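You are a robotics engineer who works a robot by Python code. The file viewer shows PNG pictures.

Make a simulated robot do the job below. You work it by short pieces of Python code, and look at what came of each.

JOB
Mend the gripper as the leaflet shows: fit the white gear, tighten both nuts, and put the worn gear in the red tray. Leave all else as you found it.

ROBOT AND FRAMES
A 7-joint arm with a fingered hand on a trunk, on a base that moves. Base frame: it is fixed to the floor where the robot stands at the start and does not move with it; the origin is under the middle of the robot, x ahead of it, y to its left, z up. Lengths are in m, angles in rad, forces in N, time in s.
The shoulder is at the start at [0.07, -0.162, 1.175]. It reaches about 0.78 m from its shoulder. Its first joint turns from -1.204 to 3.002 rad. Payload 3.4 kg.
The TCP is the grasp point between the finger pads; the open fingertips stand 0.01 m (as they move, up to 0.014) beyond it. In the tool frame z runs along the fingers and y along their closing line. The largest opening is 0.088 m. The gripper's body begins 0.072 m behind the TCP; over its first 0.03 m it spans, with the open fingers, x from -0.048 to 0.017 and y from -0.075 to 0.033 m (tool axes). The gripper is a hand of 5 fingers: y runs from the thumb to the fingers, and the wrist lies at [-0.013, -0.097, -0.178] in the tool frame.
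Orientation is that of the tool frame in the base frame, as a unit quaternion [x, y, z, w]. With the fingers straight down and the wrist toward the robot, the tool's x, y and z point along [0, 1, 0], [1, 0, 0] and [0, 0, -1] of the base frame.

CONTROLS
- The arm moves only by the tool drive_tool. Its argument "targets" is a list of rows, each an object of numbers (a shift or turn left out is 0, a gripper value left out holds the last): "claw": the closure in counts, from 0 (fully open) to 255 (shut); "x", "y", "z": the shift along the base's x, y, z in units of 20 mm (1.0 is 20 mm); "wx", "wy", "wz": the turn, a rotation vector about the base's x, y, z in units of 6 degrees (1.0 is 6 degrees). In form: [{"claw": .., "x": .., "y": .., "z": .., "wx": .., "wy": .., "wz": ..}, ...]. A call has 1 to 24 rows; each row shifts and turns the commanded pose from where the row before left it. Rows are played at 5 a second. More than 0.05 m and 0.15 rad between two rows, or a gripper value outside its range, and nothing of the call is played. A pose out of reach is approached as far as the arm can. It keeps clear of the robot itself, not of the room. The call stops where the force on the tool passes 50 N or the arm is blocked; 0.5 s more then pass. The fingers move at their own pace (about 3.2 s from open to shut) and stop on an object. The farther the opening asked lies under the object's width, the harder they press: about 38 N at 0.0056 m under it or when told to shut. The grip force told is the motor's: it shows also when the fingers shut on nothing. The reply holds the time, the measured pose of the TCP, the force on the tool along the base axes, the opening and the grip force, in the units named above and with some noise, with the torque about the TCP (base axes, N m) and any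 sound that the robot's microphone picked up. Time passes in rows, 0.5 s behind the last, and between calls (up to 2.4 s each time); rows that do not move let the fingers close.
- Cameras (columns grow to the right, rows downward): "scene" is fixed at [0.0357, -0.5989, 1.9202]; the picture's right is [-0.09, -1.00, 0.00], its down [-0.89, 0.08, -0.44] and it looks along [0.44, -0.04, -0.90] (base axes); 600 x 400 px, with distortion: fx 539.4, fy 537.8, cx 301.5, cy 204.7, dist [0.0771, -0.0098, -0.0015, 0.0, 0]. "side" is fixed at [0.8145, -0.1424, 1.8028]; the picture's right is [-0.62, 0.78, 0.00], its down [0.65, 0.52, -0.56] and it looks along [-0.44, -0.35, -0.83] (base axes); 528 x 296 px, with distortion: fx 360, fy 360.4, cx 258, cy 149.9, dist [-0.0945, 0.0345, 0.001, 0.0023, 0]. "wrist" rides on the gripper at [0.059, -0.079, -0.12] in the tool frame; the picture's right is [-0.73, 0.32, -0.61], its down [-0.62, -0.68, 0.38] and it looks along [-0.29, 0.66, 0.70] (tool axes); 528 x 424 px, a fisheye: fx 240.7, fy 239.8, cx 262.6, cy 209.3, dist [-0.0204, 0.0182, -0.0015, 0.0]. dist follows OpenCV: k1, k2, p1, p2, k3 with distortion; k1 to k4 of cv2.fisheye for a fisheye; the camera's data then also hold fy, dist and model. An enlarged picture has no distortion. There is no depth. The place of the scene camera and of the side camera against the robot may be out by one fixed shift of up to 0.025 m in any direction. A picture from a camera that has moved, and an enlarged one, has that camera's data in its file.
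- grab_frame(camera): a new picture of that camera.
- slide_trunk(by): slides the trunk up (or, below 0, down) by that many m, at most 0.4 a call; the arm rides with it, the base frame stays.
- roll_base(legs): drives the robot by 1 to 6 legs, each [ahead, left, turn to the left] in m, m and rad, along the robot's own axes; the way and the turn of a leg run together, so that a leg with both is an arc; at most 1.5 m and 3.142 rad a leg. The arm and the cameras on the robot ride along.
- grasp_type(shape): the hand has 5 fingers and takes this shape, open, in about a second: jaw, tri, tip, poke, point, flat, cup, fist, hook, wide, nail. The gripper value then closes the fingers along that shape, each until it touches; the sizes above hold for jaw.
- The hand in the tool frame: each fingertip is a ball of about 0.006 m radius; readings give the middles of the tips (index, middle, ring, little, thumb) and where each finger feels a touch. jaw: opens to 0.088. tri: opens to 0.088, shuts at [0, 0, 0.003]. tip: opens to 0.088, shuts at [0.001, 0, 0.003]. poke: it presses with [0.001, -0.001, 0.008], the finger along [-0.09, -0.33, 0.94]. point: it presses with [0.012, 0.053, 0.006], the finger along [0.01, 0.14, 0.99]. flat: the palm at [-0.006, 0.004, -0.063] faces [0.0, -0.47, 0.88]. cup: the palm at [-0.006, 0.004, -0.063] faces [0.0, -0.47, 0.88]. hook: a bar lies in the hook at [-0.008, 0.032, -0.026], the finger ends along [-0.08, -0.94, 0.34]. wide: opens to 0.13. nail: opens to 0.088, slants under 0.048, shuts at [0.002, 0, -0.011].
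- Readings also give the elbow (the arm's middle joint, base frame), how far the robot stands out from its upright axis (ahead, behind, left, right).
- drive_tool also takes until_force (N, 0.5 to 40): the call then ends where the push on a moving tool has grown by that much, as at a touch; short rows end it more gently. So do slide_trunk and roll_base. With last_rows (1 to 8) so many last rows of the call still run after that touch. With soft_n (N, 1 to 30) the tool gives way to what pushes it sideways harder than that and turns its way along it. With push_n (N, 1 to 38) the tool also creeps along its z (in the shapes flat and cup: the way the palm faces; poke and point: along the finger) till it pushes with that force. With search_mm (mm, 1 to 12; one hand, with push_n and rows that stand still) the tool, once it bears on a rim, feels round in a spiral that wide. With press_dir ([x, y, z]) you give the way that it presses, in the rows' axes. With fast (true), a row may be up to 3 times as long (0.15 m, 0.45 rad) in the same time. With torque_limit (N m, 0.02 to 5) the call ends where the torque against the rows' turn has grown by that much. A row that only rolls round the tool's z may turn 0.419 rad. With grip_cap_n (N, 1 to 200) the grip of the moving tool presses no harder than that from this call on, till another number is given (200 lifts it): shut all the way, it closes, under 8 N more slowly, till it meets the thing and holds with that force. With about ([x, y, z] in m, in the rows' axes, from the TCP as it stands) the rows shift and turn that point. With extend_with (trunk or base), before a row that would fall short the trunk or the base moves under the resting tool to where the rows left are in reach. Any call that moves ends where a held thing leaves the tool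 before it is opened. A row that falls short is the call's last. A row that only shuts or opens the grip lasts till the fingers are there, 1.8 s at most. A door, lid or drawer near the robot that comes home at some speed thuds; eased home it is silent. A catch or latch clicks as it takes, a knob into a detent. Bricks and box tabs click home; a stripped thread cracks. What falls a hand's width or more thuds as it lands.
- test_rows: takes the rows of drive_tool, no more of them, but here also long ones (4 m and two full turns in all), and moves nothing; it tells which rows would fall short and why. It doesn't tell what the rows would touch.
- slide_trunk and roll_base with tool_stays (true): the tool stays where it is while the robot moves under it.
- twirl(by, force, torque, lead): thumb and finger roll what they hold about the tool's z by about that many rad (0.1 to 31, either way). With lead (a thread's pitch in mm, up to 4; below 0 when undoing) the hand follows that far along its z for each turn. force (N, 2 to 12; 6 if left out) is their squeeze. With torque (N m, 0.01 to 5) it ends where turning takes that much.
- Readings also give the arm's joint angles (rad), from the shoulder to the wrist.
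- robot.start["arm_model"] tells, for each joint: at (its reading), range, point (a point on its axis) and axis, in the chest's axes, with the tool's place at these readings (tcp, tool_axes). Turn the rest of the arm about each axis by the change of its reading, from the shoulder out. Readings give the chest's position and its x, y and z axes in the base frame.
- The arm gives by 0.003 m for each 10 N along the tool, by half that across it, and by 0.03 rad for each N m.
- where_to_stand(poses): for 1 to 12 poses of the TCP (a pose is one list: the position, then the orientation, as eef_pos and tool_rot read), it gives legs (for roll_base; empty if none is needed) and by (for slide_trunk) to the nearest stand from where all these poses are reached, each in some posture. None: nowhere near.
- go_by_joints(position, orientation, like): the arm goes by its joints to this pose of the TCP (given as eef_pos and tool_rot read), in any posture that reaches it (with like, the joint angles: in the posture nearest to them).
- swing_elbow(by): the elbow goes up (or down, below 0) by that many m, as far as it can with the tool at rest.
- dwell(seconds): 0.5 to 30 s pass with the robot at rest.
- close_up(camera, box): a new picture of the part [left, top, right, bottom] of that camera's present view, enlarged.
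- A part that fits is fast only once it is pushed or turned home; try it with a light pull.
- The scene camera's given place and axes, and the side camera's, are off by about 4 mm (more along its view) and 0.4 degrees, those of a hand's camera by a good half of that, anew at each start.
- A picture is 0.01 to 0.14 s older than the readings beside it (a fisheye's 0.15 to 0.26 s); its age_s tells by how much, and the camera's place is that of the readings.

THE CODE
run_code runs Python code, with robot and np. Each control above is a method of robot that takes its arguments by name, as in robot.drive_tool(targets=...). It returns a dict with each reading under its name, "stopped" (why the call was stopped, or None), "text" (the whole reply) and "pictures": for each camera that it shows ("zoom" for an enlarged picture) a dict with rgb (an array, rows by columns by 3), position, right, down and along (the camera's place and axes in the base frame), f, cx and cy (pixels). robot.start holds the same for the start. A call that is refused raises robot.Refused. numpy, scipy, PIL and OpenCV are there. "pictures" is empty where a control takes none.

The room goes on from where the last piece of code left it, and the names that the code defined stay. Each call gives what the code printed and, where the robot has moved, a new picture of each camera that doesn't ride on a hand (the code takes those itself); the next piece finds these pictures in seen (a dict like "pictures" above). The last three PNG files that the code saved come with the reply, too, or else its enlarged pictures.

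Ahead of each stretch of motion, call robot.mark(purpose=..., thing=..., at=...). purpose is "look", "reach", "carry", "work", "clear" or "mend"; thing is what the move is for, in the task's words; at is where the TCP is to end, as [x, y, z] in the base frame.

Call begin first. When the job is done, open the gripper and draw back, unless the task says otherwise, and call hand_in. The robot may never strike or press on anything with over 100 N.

Request:
begin()

```text
The code runs in /workdir/runs/start0.
t: 0.0
eef_pos: [0.3952, 0.0156, 1.1246]
tool_rot: [0.708, 0.706, 0.0, 0.0]
wrist_force: [0.6, 0.5, -0.4]
torque: [0.04, 0.03, 0.05]
opening: 0.0876
grasp_force: 0.0
shape: jaw
fingertips: [[0.0051, 0.0494, 0.0021], [-0.0091, 0.0494, 0.0029], [-0.0232, 0.05, -0.0006], [-0.0361, 0.048, -0.0157], [0.0001, -0.0502, 0.0013]]
joint angles: [2.262, 0.386, -1.758, 2.211, -1.637, 1.41, -1.314]
elbow: [0.3033, -0.2521, 1.3606]
trunk travel left (down, up): [-0.661, 0.279]
robot x, y, heading: [0.001, -0.0035, -0.004]
stands out: [0.459, 0.261, 0.261, 0.315]
chest position: [0.0009, -0.0023, 1.1746]
chest axes: [[1.0, 0.0, -0.0006], [0.0, 1.0, 0.0011], [0.0006, -0.0011, 1.0]]
at 0 s; pictures: scene, side
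```

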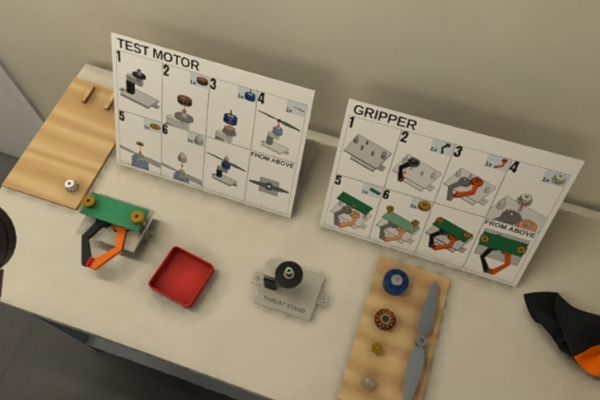

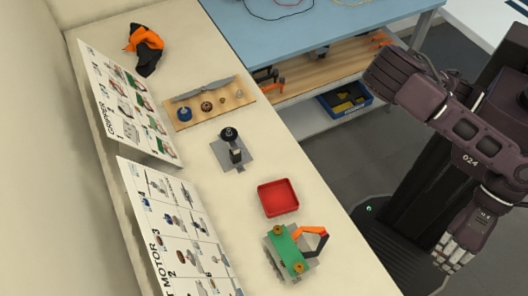

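```python
from PIL import Image
import cv2
def sv(p,name,scale=1):
    im=Image.fromarray(p['rgb'] if isinstance(p,dict) else p)
    if scale!=1: im=im.resize((int(im.width*scale),int(im.height*scale)),Image.LANCZOS)
    im.save(name)
print(robot.start.keys())
print(robot.start['arm_model'])
r=robot.close_up(camera='scene',box=[315,90,590,295]); print(r['text']); z=r['pictures']['zoom']; print({k:v for k,v in z.items() if k!='rgb'}, z['rgb'].shape); sv(z,'a.png')
r=robot.close_up(camera='scene',box=[50,165,180,280]); sv(r['pictures']['zoom'],'b.png')
r=robot.close_up(camera='side',box=[245,205,345,295]); sv(r['pictures']['zoom'],'c.png')
```

```text
dict_keys(['stopped', 'text', 't', 'eef_pos', 'tool_rot', 'wrist_force', 'torque', 'opening', 'grasp_force', 'shape', 'fingertips', 'joint angles', 'elbow', 'trunk travel left (down, up)', 'robot x, y, heading', 'stands out', 'chest position', 'chest axes', 'pictures', 'arm_model'])
{'at': [2.26264, 0.38502, -1.75702, 2.21168, -1.63782, 1.40988, -1.31353], 'range': [[-1.15192, 2.96706], [-0.40143, 2.56563], [-2.56563, 2.56563], [0.03491, 2.51327], [-2.86234, 2.86234], [-1.41372, 1.41372], [-3.00197, 3.00197]], 'point': [[0.0693, -0.0939, 0.0001], [0.0693, -0.1604, 0.0002], [0.1354, -0.1951, 0.0551], [0.3011, -0.2503, 0.1858], [0.3156, -0.1636, 0.1775], [0.2971, 0.0058, 0.1278], [0.3303, 0.0058, 0.0839]], 'axis': [[0.0, -1.0, 0.0011], [0.6385, -0.0008, -0.7696], [0.7133, -0.3749, 0.5921], [-0.5739, 0.1724, 0.8005], [-0.104, 0.9543, -0.2801], [-0.772, -0.255, -0.5823], [0.6024, -0.0008, -0.7982]], 'slides': [False, False, False, False, False, False, False], 'tcp': [0.3941, 0.0183, -0.05], 'tool_axes': [[0.0, 1.0, -0.0011], [1.0, 0.0, 0.0007], [0.0007, -0.0011, -1.0]]}
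1.93 times; it has an f, cx and cy of its own
{'position': array([ 0.0357, -0.5989,  1.9202]), 'right': array([-0.0878, -0.9961,  0.    ]), 'down': array([-0.8932,  0.0787, -0.4426]), 'along': array([ 0.4409, -0.0389, -0.8967]), 'f': 1041.3, 'cx': 14.0, 'cy': 221.0, 'age_s': 0.107} (396, 600, 3)
at 0 s; pictures: a.png, b.png, c.png
```

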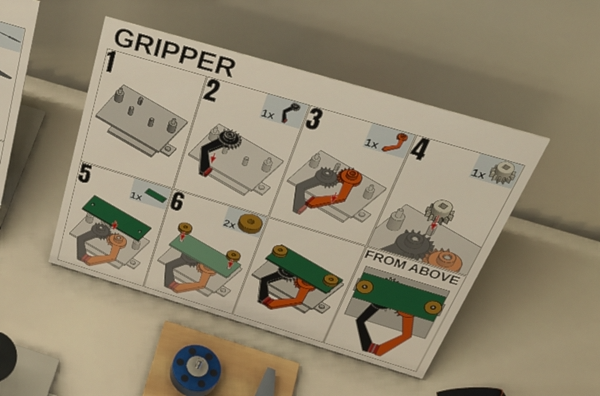

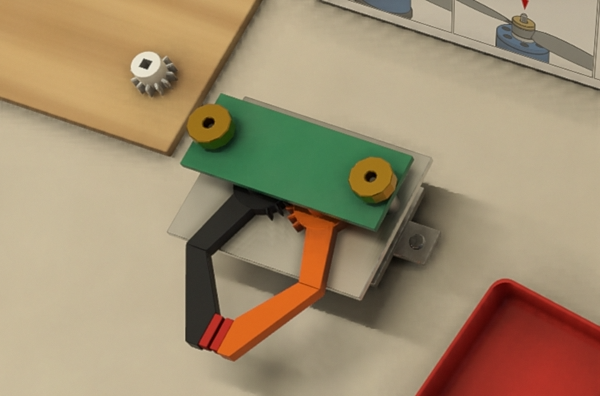

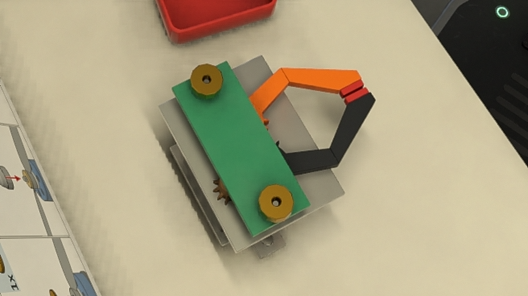

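```python
r=robot.close_up(camera='scene',box=[335,110,455,200]); sv(r['pictures']['zoom'],'a.png',1.6)
r=robot.close_up(camera='scene',box=[440,140,580,240]); sv(r['pictures']['zoom'],'b.png',1.6)
r=robot.close_up(camera='scene',box=[420,195,550,290]); sv(r['pictures']['zoom'],'c.png',1.6)
```

```text
at 0 s; pictures: a.png, b.png, c.png
```

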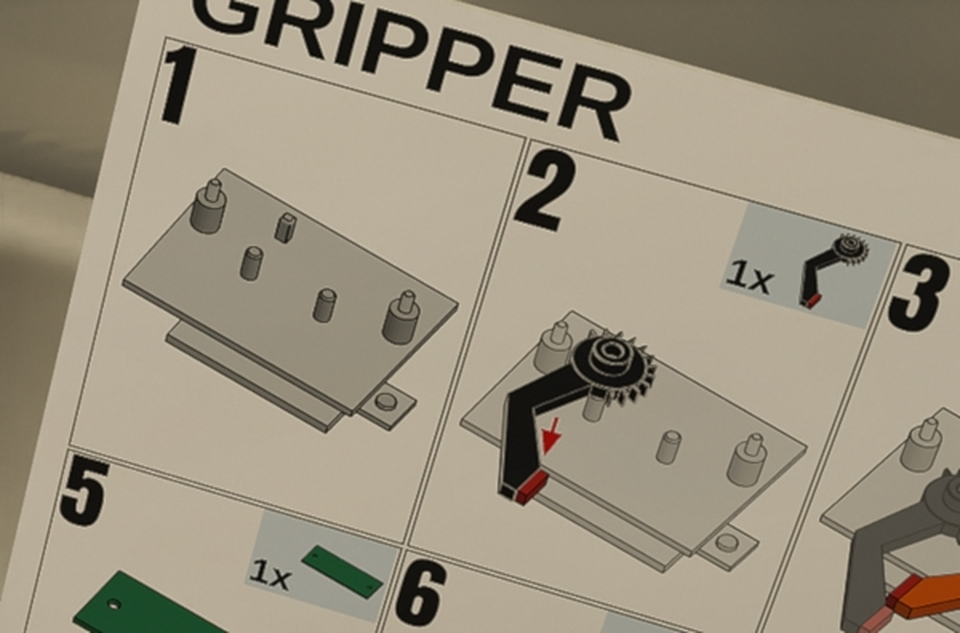

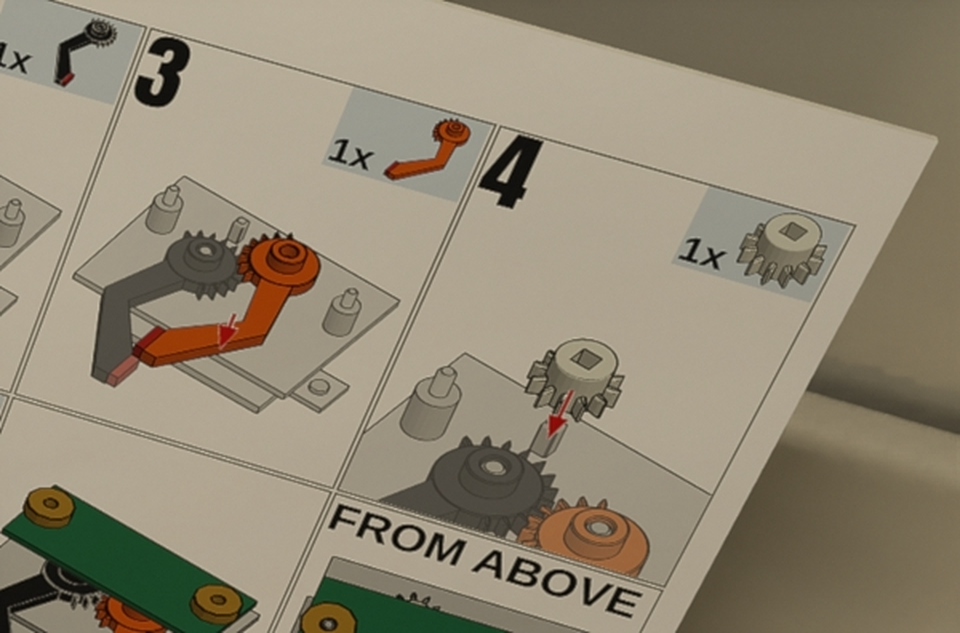

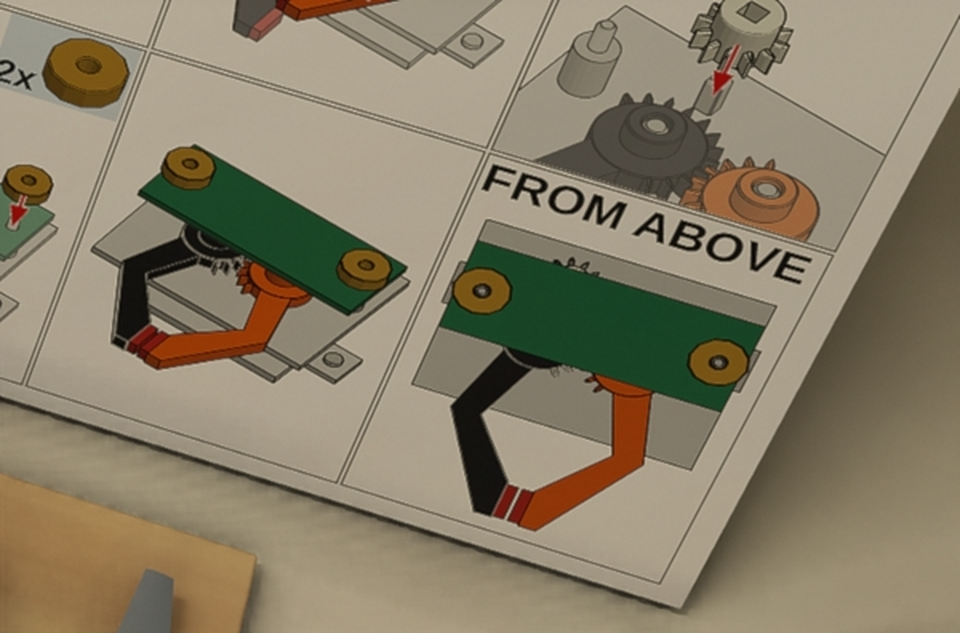

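```python
r=robot.close_up(camera='scene',box=[318,170,438,260]); sv(r['pictures']['zoom'],'a.png',1.6)
r=robot.close_up(camera='scene',box=[485,160,575,235]); sv(r['pictures']['zoom'],'b.png',1.6)
r=robot.grab_frame(camera='wrist'); sv(r['pictures']['wrist'],'c.png',1.6); print({k:v for k,v in r['pictures']['wrist'].items() if k!='rgb'})
```

```text
{'position': array([0.3173, 0.0748, 1.2459]), 'right': array([ 0.3249, -0.7265,  0.6055]), 'down': array([-0.6821, -0.6235, -0.3822]), 'along': array([ 0.6552, -0.2887, -0.6981]), 'f': 240.7, 'cx': 262.6, 'cy': 209.3, 'fy': 239.8, 'dist': array([-0.0204,  0.0182, -0.0015,  0.    ]), 'model': 'fisheye', 'age_s': 0.225}
at 0 s; pictures: a.png, b.png, c.png
```

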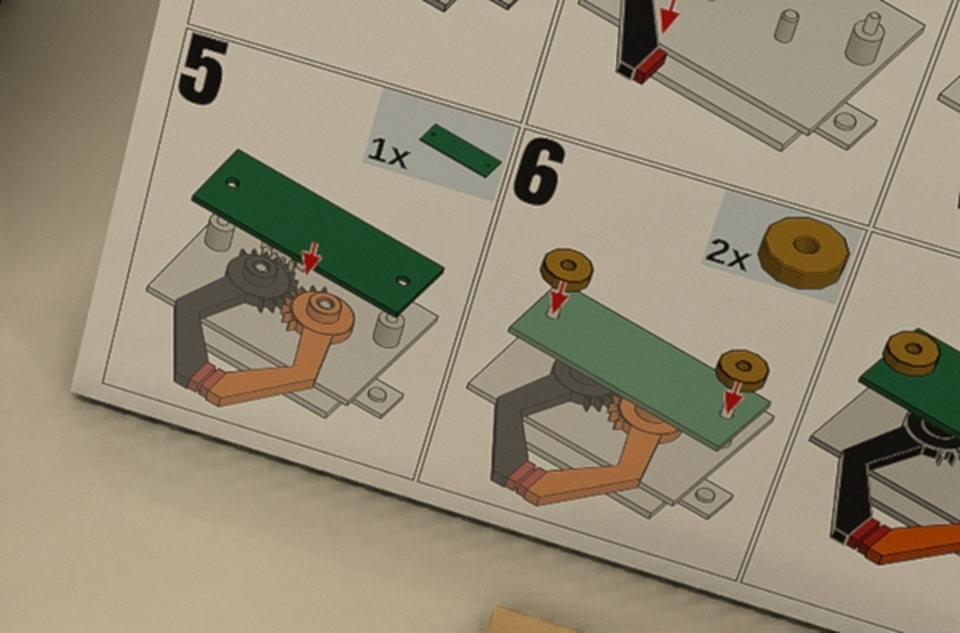

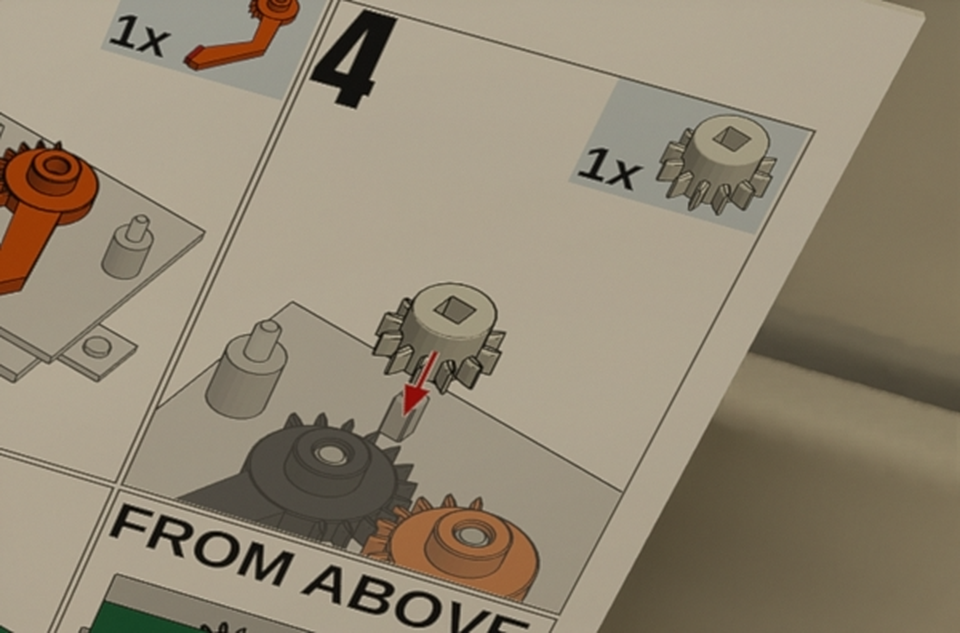

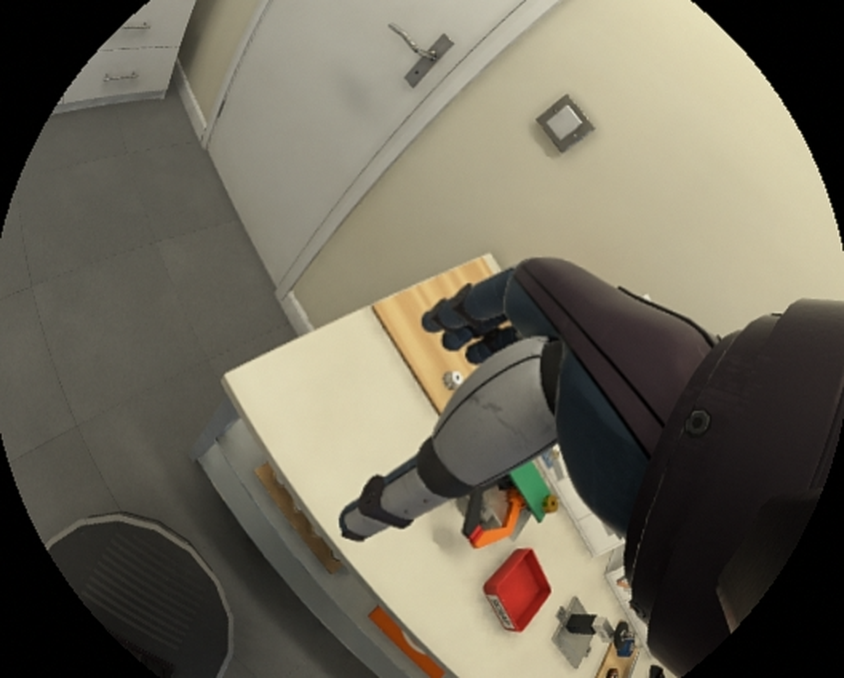

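```python
from scipy.spatial.transform import Rotation as Rot
from scipy.optimize import least_squares
np.set_printoptions(precision=4,suppress=True,linewidth=150)
def camR(p):
    M=np.stack([p['right'],p['down'],p['along']],1).astype(float)
    u,s,vt=np.linalg.svd(M); return u@vt
def ray(p,u,v):
    f=p['f']; fy=p.get('fy',f)
    K=np.array([[f,0,p['cx']],[0,fy,p['cy']],[0,0,1.]])
    pt=np.array([[[u,v]]],float)
    if p.get('model')=='fisheye': xy=cv2.fisheye.undistortPoints(pt,K,np.array(p['dist'],float)[:4])[0,0]
    elif 'dist' in p: xy=cv2.undistortPoints(pt,K,np.array(p['dist'],float))[0,0]
    else: xy=np.array([(u-p['cx'])/f,(v-p['cy'])/fy])
    d=camR(p)@np.array([xy[0],xy[1],1.]); return np.array(p['position'],float),d/np.linalg.norm(d)
def proj(p,X):
    X=np.atleast_2d(np.array(X,float)); c=(X-np.array(p['position']))@camR(p)
    f=p['f']; fy=p.get('fy',f)
    K=np.array([[f,0,p['cx']],[0,fy,p['cy']],[0,0,1.]])
    if p.get('model')=='fisheye': return cv2.fisheye.projectPoints(c[:,None,:].copy(),np.zeros(3),np.zeros(3),K,np.array(p['dist'],float)[:4])[0][:,0]
    if 'dist' in p: return cv2.projectPoints(c,np.zeros(3),np.zeros(3),K,np.array(p['dist'],float))[0][:,0]
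    return np.stack([c[:,0]/c[:,2]*f+p['cx'],c[:,1]/c[:,2]*fy+p['cy']],1)
def tri(obs):
    A=np.zeros((3,3));b=np.zeros(3);rs=[]
    for p,u,v in obs:
        o,d=ray(p,u,v);M=np.eye(3)-np.outer(d,d);A+=M;b+=M@o;rs.append((o,M))
    X=np.linalg.solve(A,b); return X,[round(float(np.linalg.norm(M@(X-o))),4) for o,M in rs]
def onz(p,u,v,z):
    o,d=ray(p,u,v); return o+d*(z-o[2])/d[2]
def zoom(cam,box):
    return robot.close_up(camera=cam,box=[int(round(b)) for b in box])['pictures']['zoom']
S0=robot.start['pictures']
zs=zoom('scene',[62,172,162,239]); zd=zoom('side',[246,222,334,280]); zw=zoom('wrist',[260,215,380,345])
for z,n in((zs,'a'),(zd,'b'),(zw,'c')):
    print({k:v for k,v in z.items() if k!='rgb'},z['rgb'].shape); sv(z,n+'.png',2)
```

```text
{'position': array([ 0.0357, -0.5989,  1.9202]), 'right': array([-0.0878, -0.9961,  0.    ]), 'down': array([-0.8932,  0.0787, -0.4426]), 'along': array([ 0.4409, -0.0389, -0.8967]), 'f': 3193.1, 'cx': 1409.4, 'cy': 192.9, 'age_s': 0.107} (396, 600, 3)
{'position': array([ 0.8145, -0.1424,  1.8028]), 'right': array([-0.6235,  0.7819,  0.    ]), 'down': array([ 0.6474,  0.5162, -0.5607]), 'along': array([-0.4384, -0.3496, -0.828 ]), 'f': 1793.7, 'cx': 102.8, 'cy': -360.2, 'age_s': 0.063} (296, 528, 3)
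{'position': array([0.3173, 0.0748, 1.2459]), 'right': array([ 0.3249, -0.7265,  0.6055]), 'down': array([-0.6821, -0.6235, -0.3822]), 'along': array([ 0.6552, -0.2887, -0.6981]), 'f': 771.9, 'cx': 33.1, 'cy': -18.6, 'age_s': 0.225} (528, 528, 3)
at 0 s; pictures: a.png, b.png, c.png
```

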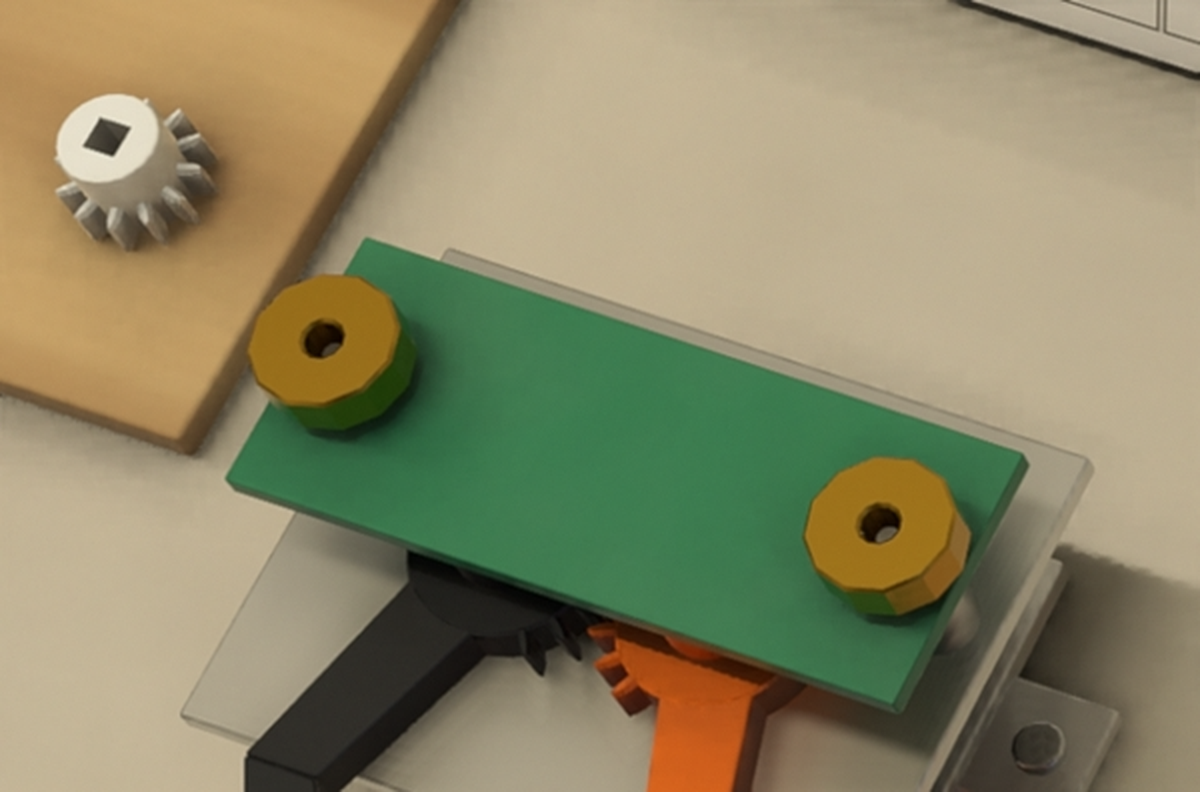

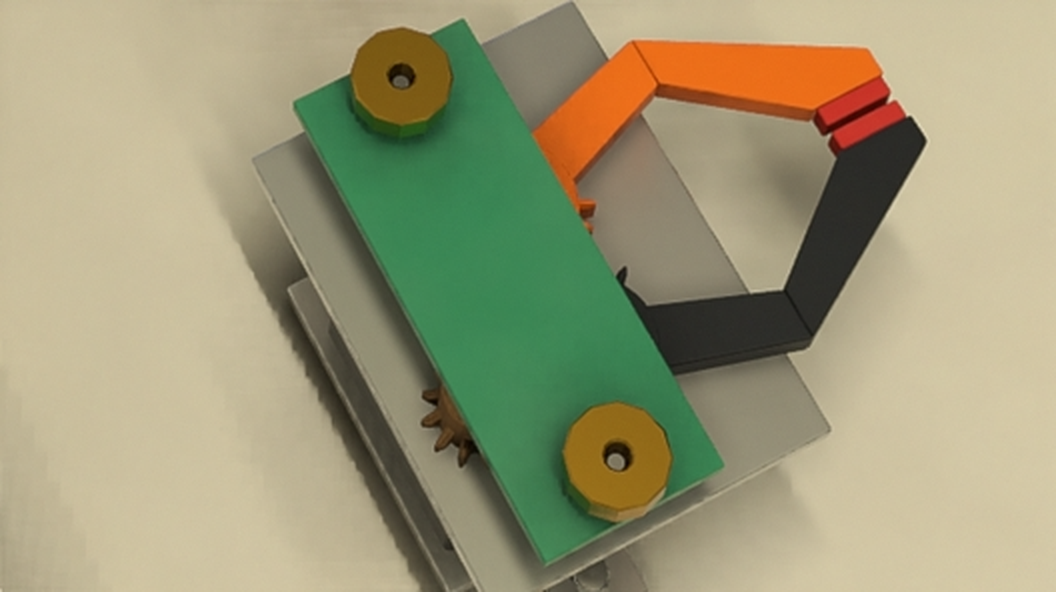

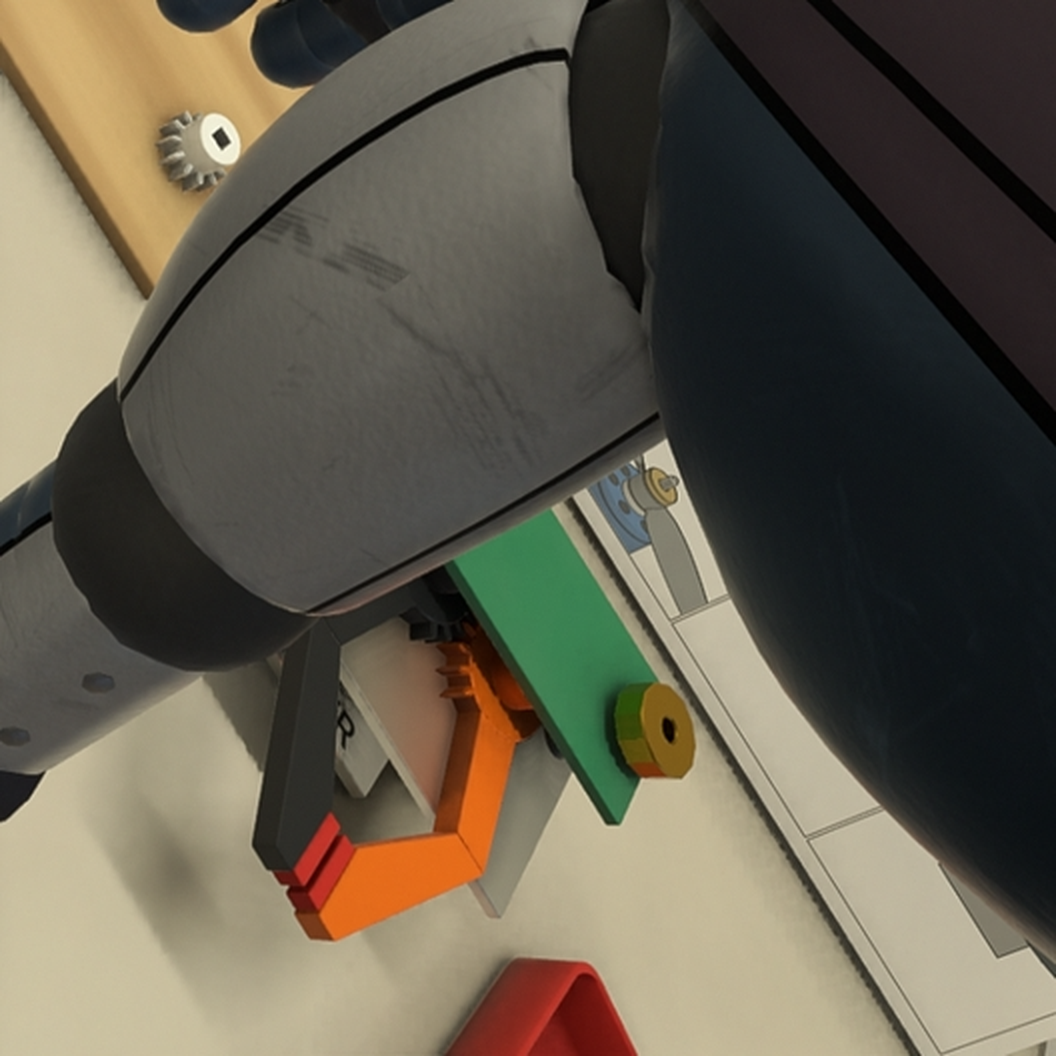

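```python
def h(p,U,V,s=2): return (p,(U+.5)/s-.5,(V+.5)/s-.5)
F={'nutR':[h(zs,880,523),h(zd,401,75),h(zw,669,730)],
'nutL':[h(zs,324,339),h(zd,617,455)],
'cFR':[h(zs,895,703),h(zd,464,18),h(zw,619,824)],
'cBR':[h(zs,1024,455),h(zd,293,102)],
'cFL':[h(zs,227,478),h(zd,724,465)],
'cBL':[h(zs,366,237),h(zd,546,562)],
'pFL':[h(zs,181,713),h(zd,831,429)],
'pBR':[h(zs,1088,458),h(zd,252,159)],
'gear':[h(zs,107,137),h(zw,221,139)],
'pFR':[h(zd,573,1),h(zw,499,916)],
}
for k,o in F.items():
    print(k,*tri(o[:2]))
    if len(o)==3: print('   s-w',*tri([o[0],o[2]]),' d-w',*tri(o[1:]))
z1=zoom('scene',[0,60,240,330]); z2=zoom('side',[200,150,420,296]); z3=zoom('wrist',[130,140,400,424])
sv(z1,'a.png',2);sv(z2,'b.png',2);sv(z3,'c.png',2)
```

```text
nutR [ 0.5182 -0.3148  0.9464] [0.0011, 0.0011]
   s-w [ 0.5134 -0.3166  0.9564] [0.0007, 0.0007]  d-w [ 0.518  -0.317   0.9533] [0.0038, 0.0038]
nutL [ 0.5617 -0.2185  0.9459] [0.0011, 0.0011]
cFR [ 0.4911 -0.3144  0.9323] [0.0008, 0.0008]
   s-w [ 0.4871 -0.3164  0.9423] [0.001, 0.001]  d-w [ 0.4913 -0.316   0.94  ] [0.0036, 0.0036]
cBR [ 0.5361 -0.3347  0.9322] [0.0012, 0.0012]
cFL [ 0.5436 -0.1985  0.9319] [0.0009, 0.0009]
cBL [ 0.5886 -0.2186  0.932 ] [0.001, 0.001]
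pFL [ 0.5119 -0.1844  0.9065] [0.0009, 0.0009]
pBR [ 0.547  -0.3391  0.9073] [0.0011, 0.0011]
gear [ 0.6374 -0.1519  0.8887] [0.0001, 0.0001]
pFR [ 0.4602 -0.3014  0.9147] [0.0036, 0.0036]
at 0 s; pictures: a.png, b.png, c.png
```

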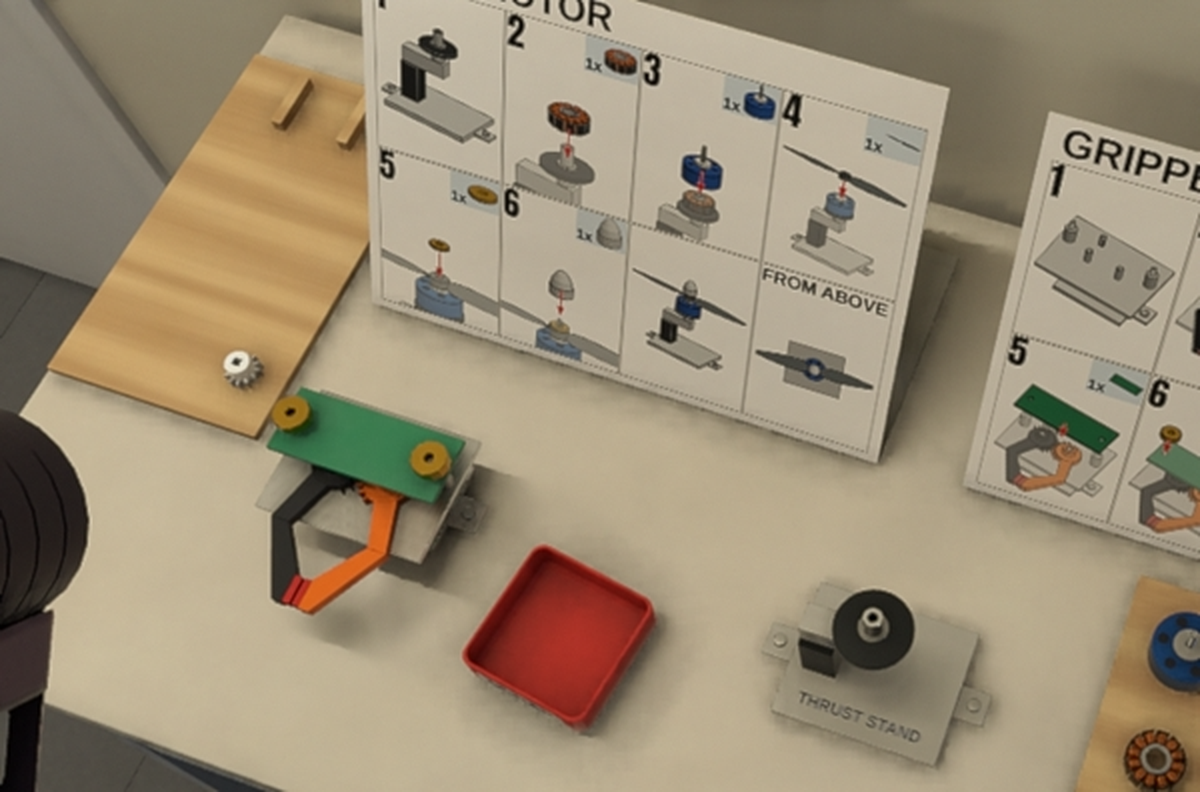

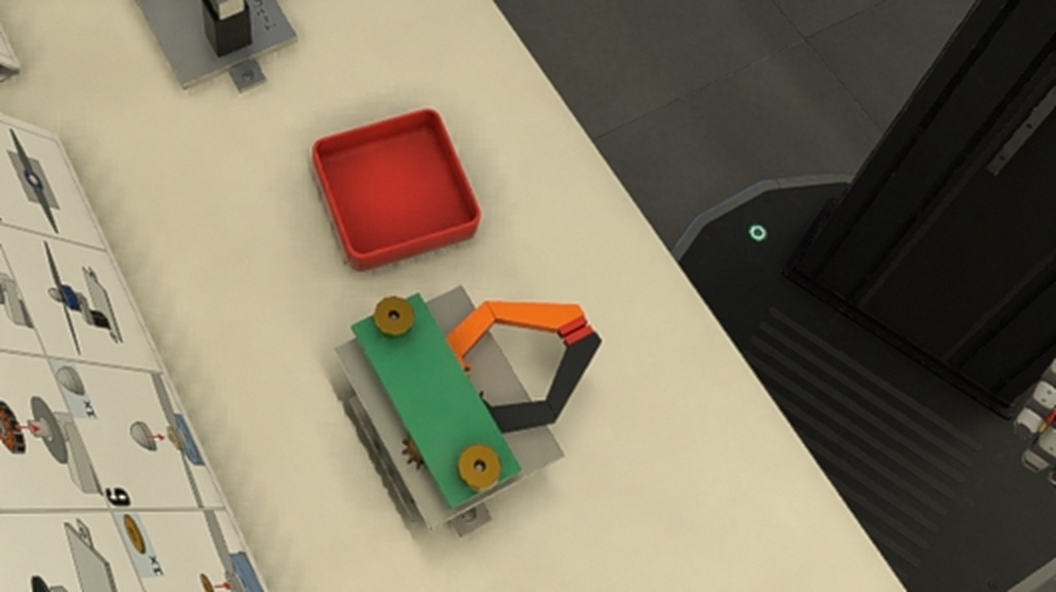

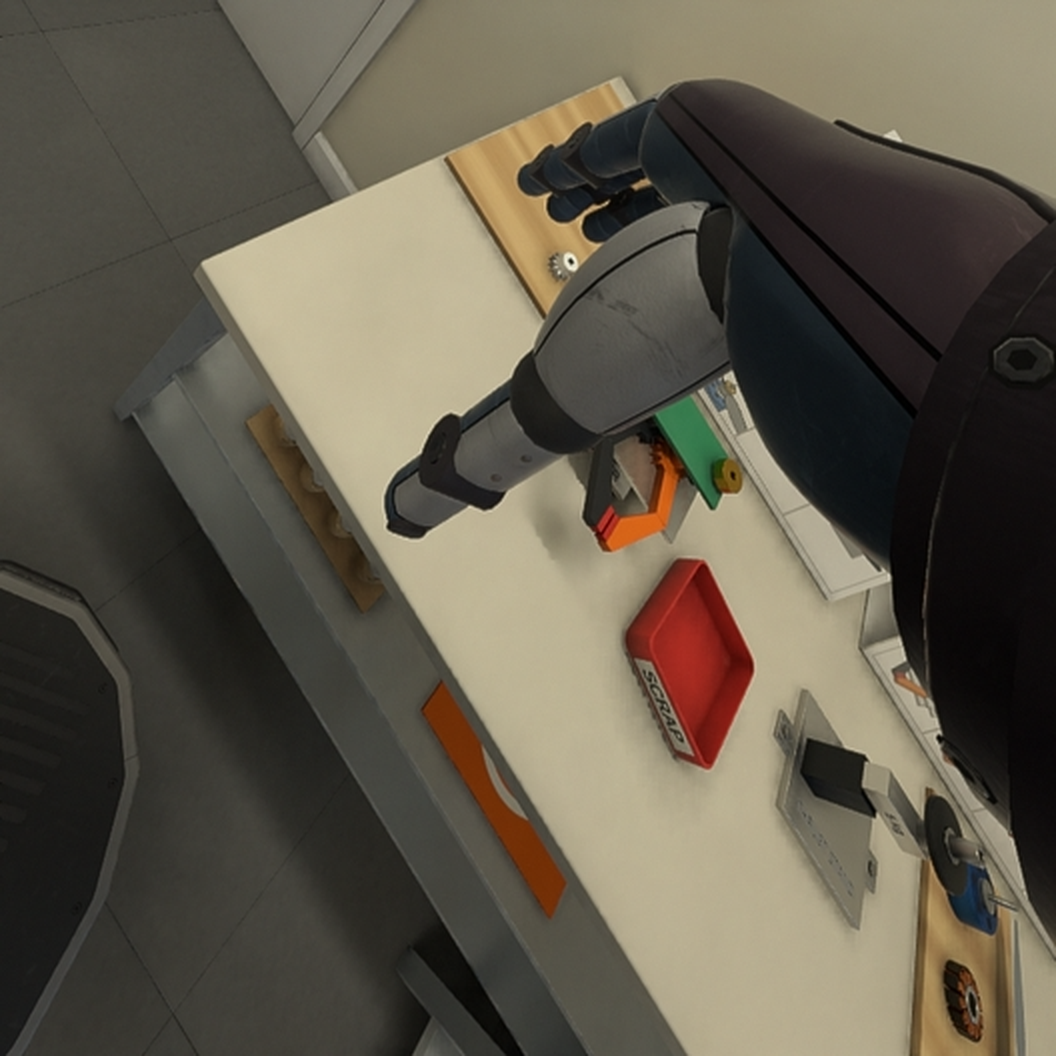

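```python
F2={'trayBL':[h(z1,541,546),h(z2,352,258),h(z3,697,561)],
'trayBR':[h(z1,655,607),h(z2,314,143),h(z3,753,662)],
'trayFR':[h(z1,580,724),h(z2,434,109),h(z3,709,767)],
'trayFL':[h(z1,463,655),h(z2,480,217),h(z3,641,640)],
'standBL':[h(z1,827,584),h(z2,184,86)],
'standbolt':[h(z1,780,640),h(z2,248,74),h(z3,783,731)],
'standFL':[h(z1,773,712),h(z2,297,38),h(z3,778,808)],
}
for k,o in F2.items():
    print(k,*tri(o[:2]))
    if len(o)==3: print('   s-w',*tri([o[0],o[2]]),' d-w',*tri(o[1:]))
z4=zoom('scene',[45,60,145,127]); sv(z4,'a.png',2)
z5=zoom('wrist',[215,150,320,270]); sv(z5,'b.png',2)
for z in (0.855,0.865):
  print(z)
  for n,(U,V) in dict(bFL=(49,369),bFR=(256,434),bBL=(259,53),r1a=(277,122),r1b=(307,79),r2a=(342,142),tBL=(285,16),leafBL=(374,303),leafBR=(878,461),edge1=(50,706),edge2=(290,790)).items():
    print(n,onz(*h(z1,U,V),z))
```

```text
trayBL [ 0.4777 -0.3768  0.8749] [0.002, 0.002]
   s-w [ 0.4726 -0.3767  0.8825] [0.0008, 0.0008]  d-w [ 0.4762 -0.3805  0.8762] [0.0034, 0.0034]
trayBR [ 0.424  -0.4554  0.8758] [0.0007, 0.0007]
   s-w [ 0.4231 -0.456   0.8845] [0.0026, 0.0026]  d-w [ 0.4267 -0.454   0.8854] [0.0018, 0.0018]
trayFR [ 0.3453 -0.4035  0.8752] [0.0005, 0.0005]
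   s-w [ 0.3447 -0.4055  0.8865] [0.0029, 0.0029]  d-w [ 0.3493 -0.4018  0.8881] [0.0027, 0.0027]
trayFL [ 0.3989 -0.3248  0.8803] [0.0004, 0.0004]
   s-w [ 0.3978 -0.3246  0.8811] [0.0006, 0.0006]  d-w [ 0.3981 -0.3258  0.8792] [0.0007, 0.0007]
standBL [ 0.4386 -0.5742  0.8527] [0.0002, 0.0002]
standbolt [ 0.3997 -0.54    0.8552] [0.0013, 0.0013]
   s-w [ 0.3973 -0.5392  0.8608] [0.0002, 0.0002]  d-w [ 0.3994 -0.5412  0.858 ] [0.0021, 0.0021]
standFL [ 0.349  -0.5322  0.8529] [0.0011, 0.0011]
   s-w [ 0.3464 -0.5319  0.8615] [0.0005, 0.0005]  d-w [ 0.3493 -0.5325  0.8589] [0.0031, 0.0031]
0.855
bFL [0.6635 0.0047 0.855 ]
bFR [ 0.594  -0.1575  0.855 ]
bBL [ 0.9567 -0.1263  0.855 ]
r1a [ 0.8826 -0.1478  0.855 ]
r1b [ 0.9253 -0.169   0.855 ]
r2a [ 0.8575 -0.2028  0.855 ]
tBL [ 0.9952 -0.1448  0.855 ]
leafBL [ 0.7006 -0.2383  0.855 ]
leafBR [ 0.5311 -0.6183  0.855 ]
edge1 [ 0.3957 -0.0359  0.855 ]
edge2 [ 0.3227 -0.2054  0.855 ]
0.865
bFL [ 0.6576 -0.0009  0.865 ]
bFR [ 0.5887 -0.1617  0.865 ]
bBL [ 0.948  -0.1307  0.865 ]
r1a [ 0.8746 -0.1521  0.865 ]
r1b [ 0.9169 -0.173   0.865 ]
r2a [ 0.8498 -0.2065  0.865 ]
tBL [ 0.9862 -0.149   0.865 ]
leafBL [ 0.6944 -0.2417  0.865 ]
leafBR [ 0.5264 -0.6181  0.865 ]
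edge1 [ 0.3924 -0.0412  0.865 ]
edge2 [ 0.32  -0.209  0.865]
at 0 s; pictures: a.png, b.png
```

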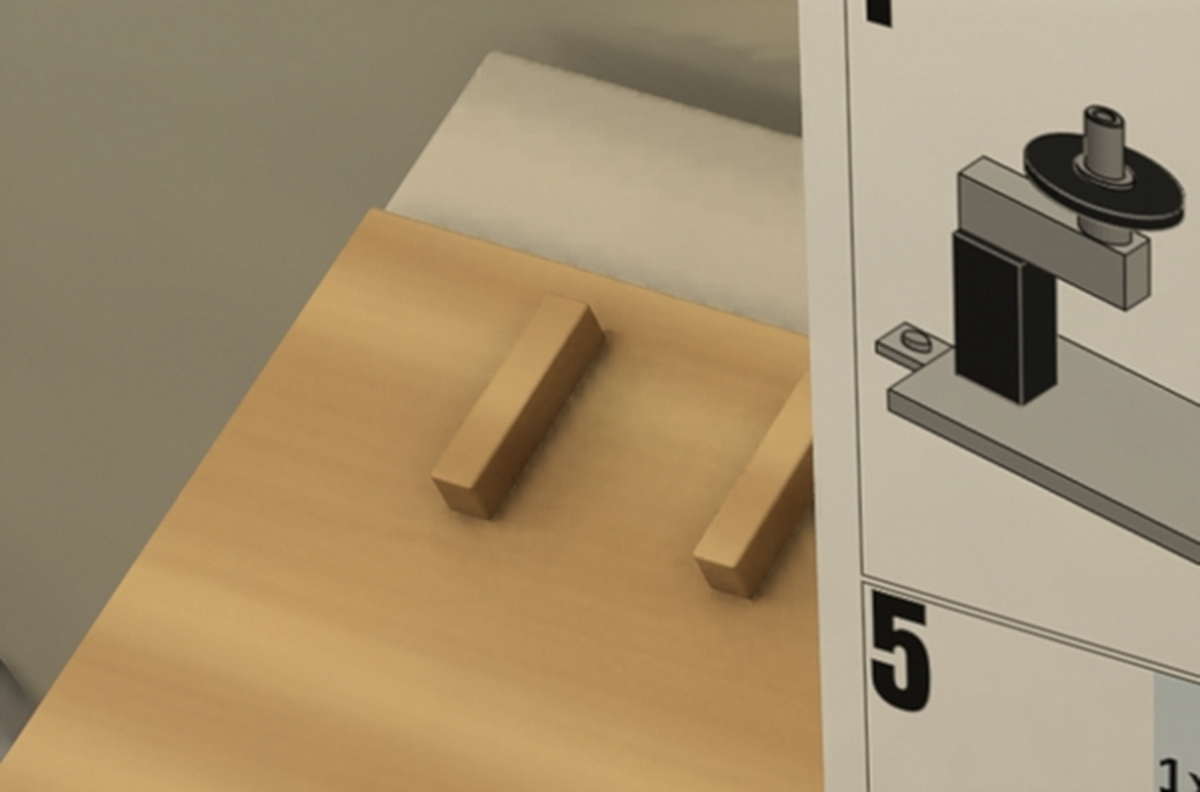

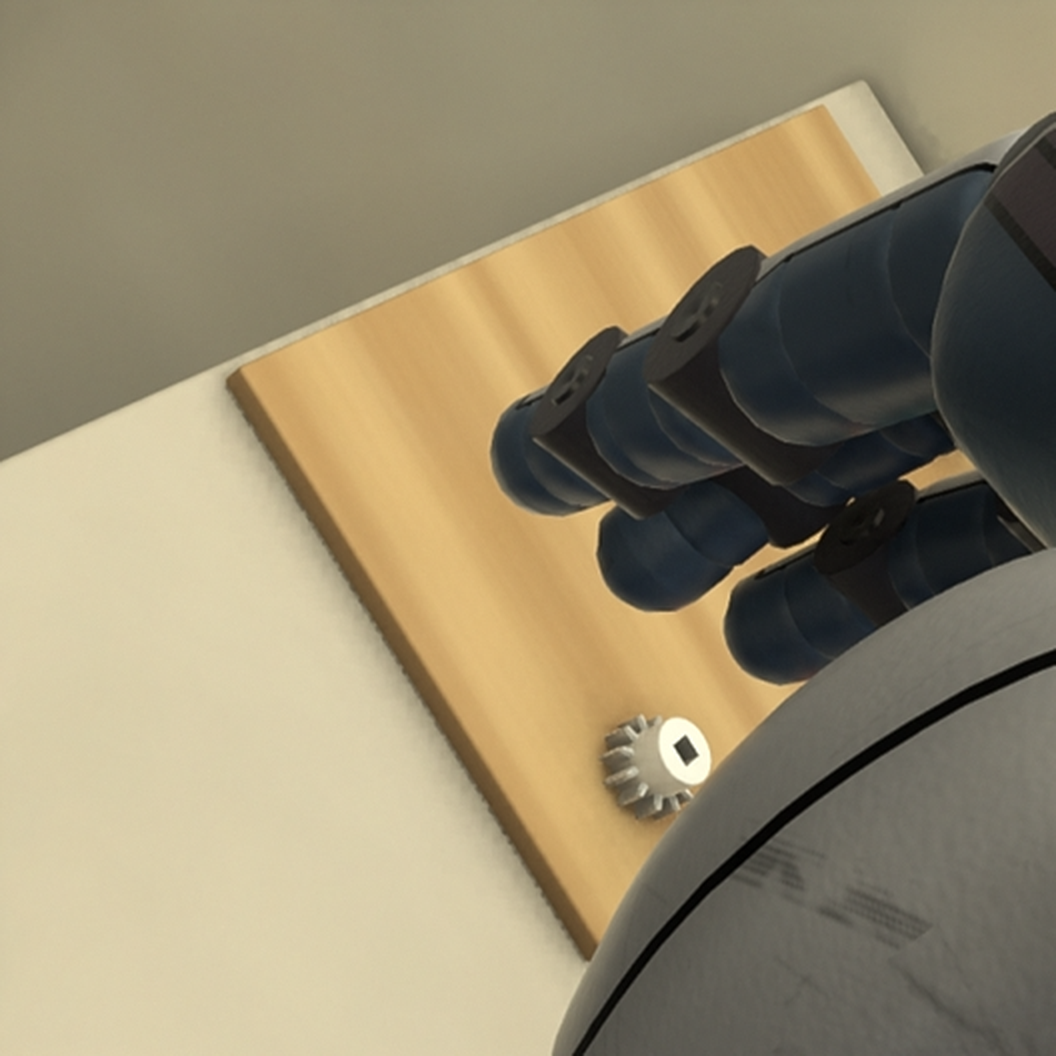

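```python
R0=np.array([[0,1,0],[1,0,0],[0,0,-1.]]).T
def Rt(yaw_deg): return Rot.from_euler('z',yaw_deg,degrees=True)*Rot.from_matrix(R0)
ST={'r':robot.start}
def pos(): return np.array(ST['r']['eef_pos'],float)
def rot(): return Rot.from_quat(ST['r']['tool_rot'])
def ypr(R=None):
    R=R or rot(); return (R*Rot.from_matrix(R0).inv()).as_euler('ZYX',degrees=True)
LOG=[]
def upd(r,show=True):
    if 'eef_pos' in r: ST['r']=r
    LOG.append({k:v for k,v in r.items() if k!='pictures'})
    if show: print(r['text']); print('ypr',ypr())
    return r
def path_rows(pts,R1=None,claw=None,speed=0.18,n=None,p0=None,Ra=None,rnd=0.03,rot_span=(0,1),claw_from=0):
    """polyline with rounded corners, eased timing -> relative rows"""
    P=[pos() if p0 is None else np.array(p0,float)]+[np.array(p,float) for p in pts]
    D=[P[0]]
    for i in range(1,len(P)-1):
        a,b,c=P[i-1:i+2]; la,lc=np.linalg.norm(b-a),np.linalg.norm(c-b)
        s=b+(a-b)/la*min(rnd,la*.5); e=b+(c-b)/lc*min(rnd,lc*.5)
        D+= [(1-t)**2*s+2*t*(1-t)*b+t*t*e for t in np.linspace(0,1,12)]
    D.append(P[-1]); D=np.array(D); s=np.r_[0,np.cumsum(np.linalg.norm(np.diff(D,axis=0),axis=1))]
    Ra=Ra or rot(); rv=np.zeros(3) if R1 is None else (R1*Ra.inv()).as_rotvec()
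    if n is None: n=int(min(24,max(2,np.ceil(s[-1]*1.5/(speed*.2)),np.ceil(np.linalg.norm(rv)*1.5/0.13/(rot_span[1]-rot_span[0])))))
    t=np.linspace(0,1,n+1); u=3*t**2-2*t**3
    tr=np.clip((t-rot_span[0])/(rot_span[1]-rot_span[0]),0,1); ur=3*tr**2-2*tr**3
    Q=np.stack([np.interp(u*s[-1],s,D[:,k]) for k in range(3)],1)
    rows=[]
    for i in range(n):
        d=(Q[i+1]-Q[i])/0.02; w=np.degrees(rv*(ur[i+1]-ur[i]))/6
        row=dict(x=float(d[0]),y=float(d[1]),z=float(d[2]),wx=float(w[0]),wy=float(w[1]),wz=float(w[2]))
        if claw is not None and i>=claw_from: row['claw']=claw
        rows.append(row)
    return rows
def go(pts,R1=None,claw=None,speed=0.18,n=None,rnd=0.03,rot_span=(0,1),claw_from=0,show=True,**kw):
    return upd(robot.drive_tool(targets=path_rows(pts,R1,claw,speed,n,rnd=rnd,rot_span=rot_span,claw_from=claw_from),**kw),show)
def cl(w): return int(round(255*(1-w/0.088)))
YAW=-24.3
q=list(Rt(YAW).as_quat())
for P in ([[0.56,-0.22,0.95],[0.515,-0.316,0.95],[0.637,-0.152,0.885],[0.41,-0.39,0.88],[0.53,-0.11,0.865],[0.565,-0.037,0.865]],[[0.885,-0.19,0.885]]):
    print(robot.where_to_stand(poses=[p+q for p in P])['text'])
print(robot.test_rows(targets=path_rows([[0.558,-0.22,1.02],[0.558,-0.22,0.95]],Rt(YAW)))['text'])
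r=robot.grab_frame(camera='wrist'); print(r.keys(), r['text'], r['pictures']['wrist']['position'])
```

```text
legs: [[0.075, 0.0, 0.0]]
by: 0.0
legs: [[0.525, 0.375, 0.0]]
by: 0.0
every row is in reach
fingertips at the last pose, as now bent (base frame): [[0.604, -0.234, 0.948], [0.6, -0.247, 0.947], [0.594, -0.26, 0.95], [0.587, -0.271, 0.966], [0.512, -0.198, 0.949]]
dict_keys(['stopped', 'text', 'taken', 'pictures']) taken [0.3173 0.0748 1.2459]
at 0 s; pictures: scene, side
```

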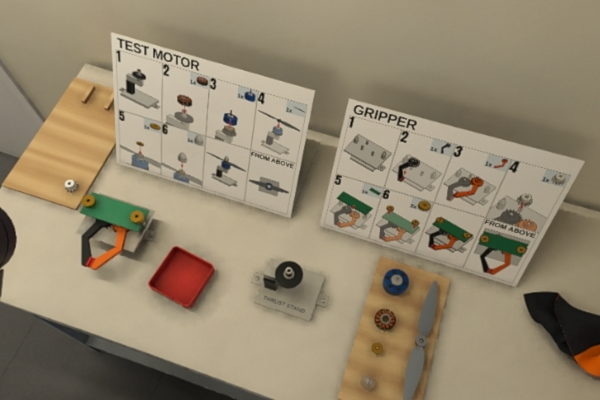

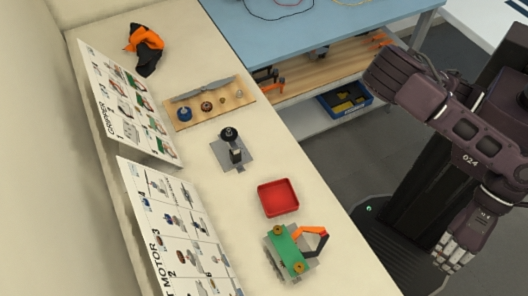

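```python
for nm,p in dict(nutL=[0.56,-0.22,0.95],nutR=[0.515,-0.316,0.95],gear=[0.637,-0.152,0.88],shaft=[0.565,-0.255,0.92],tray=[0.41,-0.39,0.88],p1=[0.53,-0.11,0.865],p2=[0.565,-0.037,0.865]).items():
    out=[]
    for y in (-70,-45,-24,0,20,45,66,90):
        t=robot.test_rows(targets=path_rows([[p[0],p[1],1.02],p],Rt(y),n=16))['text']
        w=robot.where_to_stand(poses=[p+list(Rt(y).as_quat())])
        out.append((y,'ok' if t.startswith('every') else 'NO', '' if not w['legs'] and not w['by'] else str(w['legs'])+str(w['by'])))
    print(nm,out)
```

```text
nutL [(-70, 'ok', ''), (-45, 'ok', ''), (-24, 'ok', ''), (0, 'ok', ''), (20, 'ok', ''), (45, 'NO', ''), (66, 'NO', '[[0.075, 0.0, 0.0]]0.0'), (90, 'NO', '[[0.075, 0.0, 0.0]]0.0')]
nutR [(-70, 'ok', ''), (-45, 'ok', ''), (-24, 'ok', ''), (0, 'ok', ''), (20, 'ok', ''), (45, 'NO', ''), (66, 'NO', '[[0.0, -0.075, 0.0]]0.0'), (90, 'NO', '[[0.075, 0.0, 0.0]]0.0')]
gear [(-70, 'ok', '[[0.075, 0.0, 0.0]]-0.1'), (-45, 'ok', '[[0.075, 0.0, 0.0]]0.0'), (-24, 'ok', '[[0.075, 0.0, 0.0]]0.0'), (0, 'ok', '[[0.075, 0.0, 0.0]]0.0'), (20, 'ok', '[[0.075, 0.0, 0.0]]0.0'), (45, 'NO', '[[0.075, 0.0, 0.0]]0.0'), (66, 'NO', '[[0.15, 0.075, 0.0]]0.0'), (90, 'NO', '[[0.15, 0.075, 0.0]]-0.1')]
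shaft [(-70, 'ok', ''), (-45, 'ok', ''), (-24, 'ok', ''), (0, 'ok', ''), (20, 'ok', ''), (45, 'NO', '[[0.075, 0.0, 0.0]]0.0'), (66, 'NO', '[[0.075, 0.0, 0.0]]0.0'), (90, 'NO', '[[0.075, -0.075, 0.0]]0.0')]
tray [(-70, 'NO', ''), (-45, 'NO', ''), (-24, 'ok', ''), (0, 'ok', ''), (20, 'NO', ''), (45, 'NO', ''), (66, 'NO', '[]-0.1'), (90, 'NO', '[[0.0, -0.075, 0.0]]0.0')]
p1 [(-70, 'ok', ''), (-45, 'ok', ''), (-24, 'ok', ''), (0, 'ok', ''), (20, 'ok', ''), (45, 'ok', ''), (66, 'NO', ''), (90, 'NO', '[[0.075, 0.0, 0.0]]0.0')]
p2 [(-70, 'ok', '[[0.075, 0.0, 0.0]]0.0'), (-45, 'ok', '[]-0.1'), (-24, 'ok', ''), (0, 'ok', ''), (20, 'ok', ''), (45, 'ok', ''), (66, 'NO', '[[0.075, 0.0, 0.0]]0.0'), (90, 'NO', '[[0.075, 0.0, 0.0]]0.0')]
at 0 s; pictures: scene, side
```

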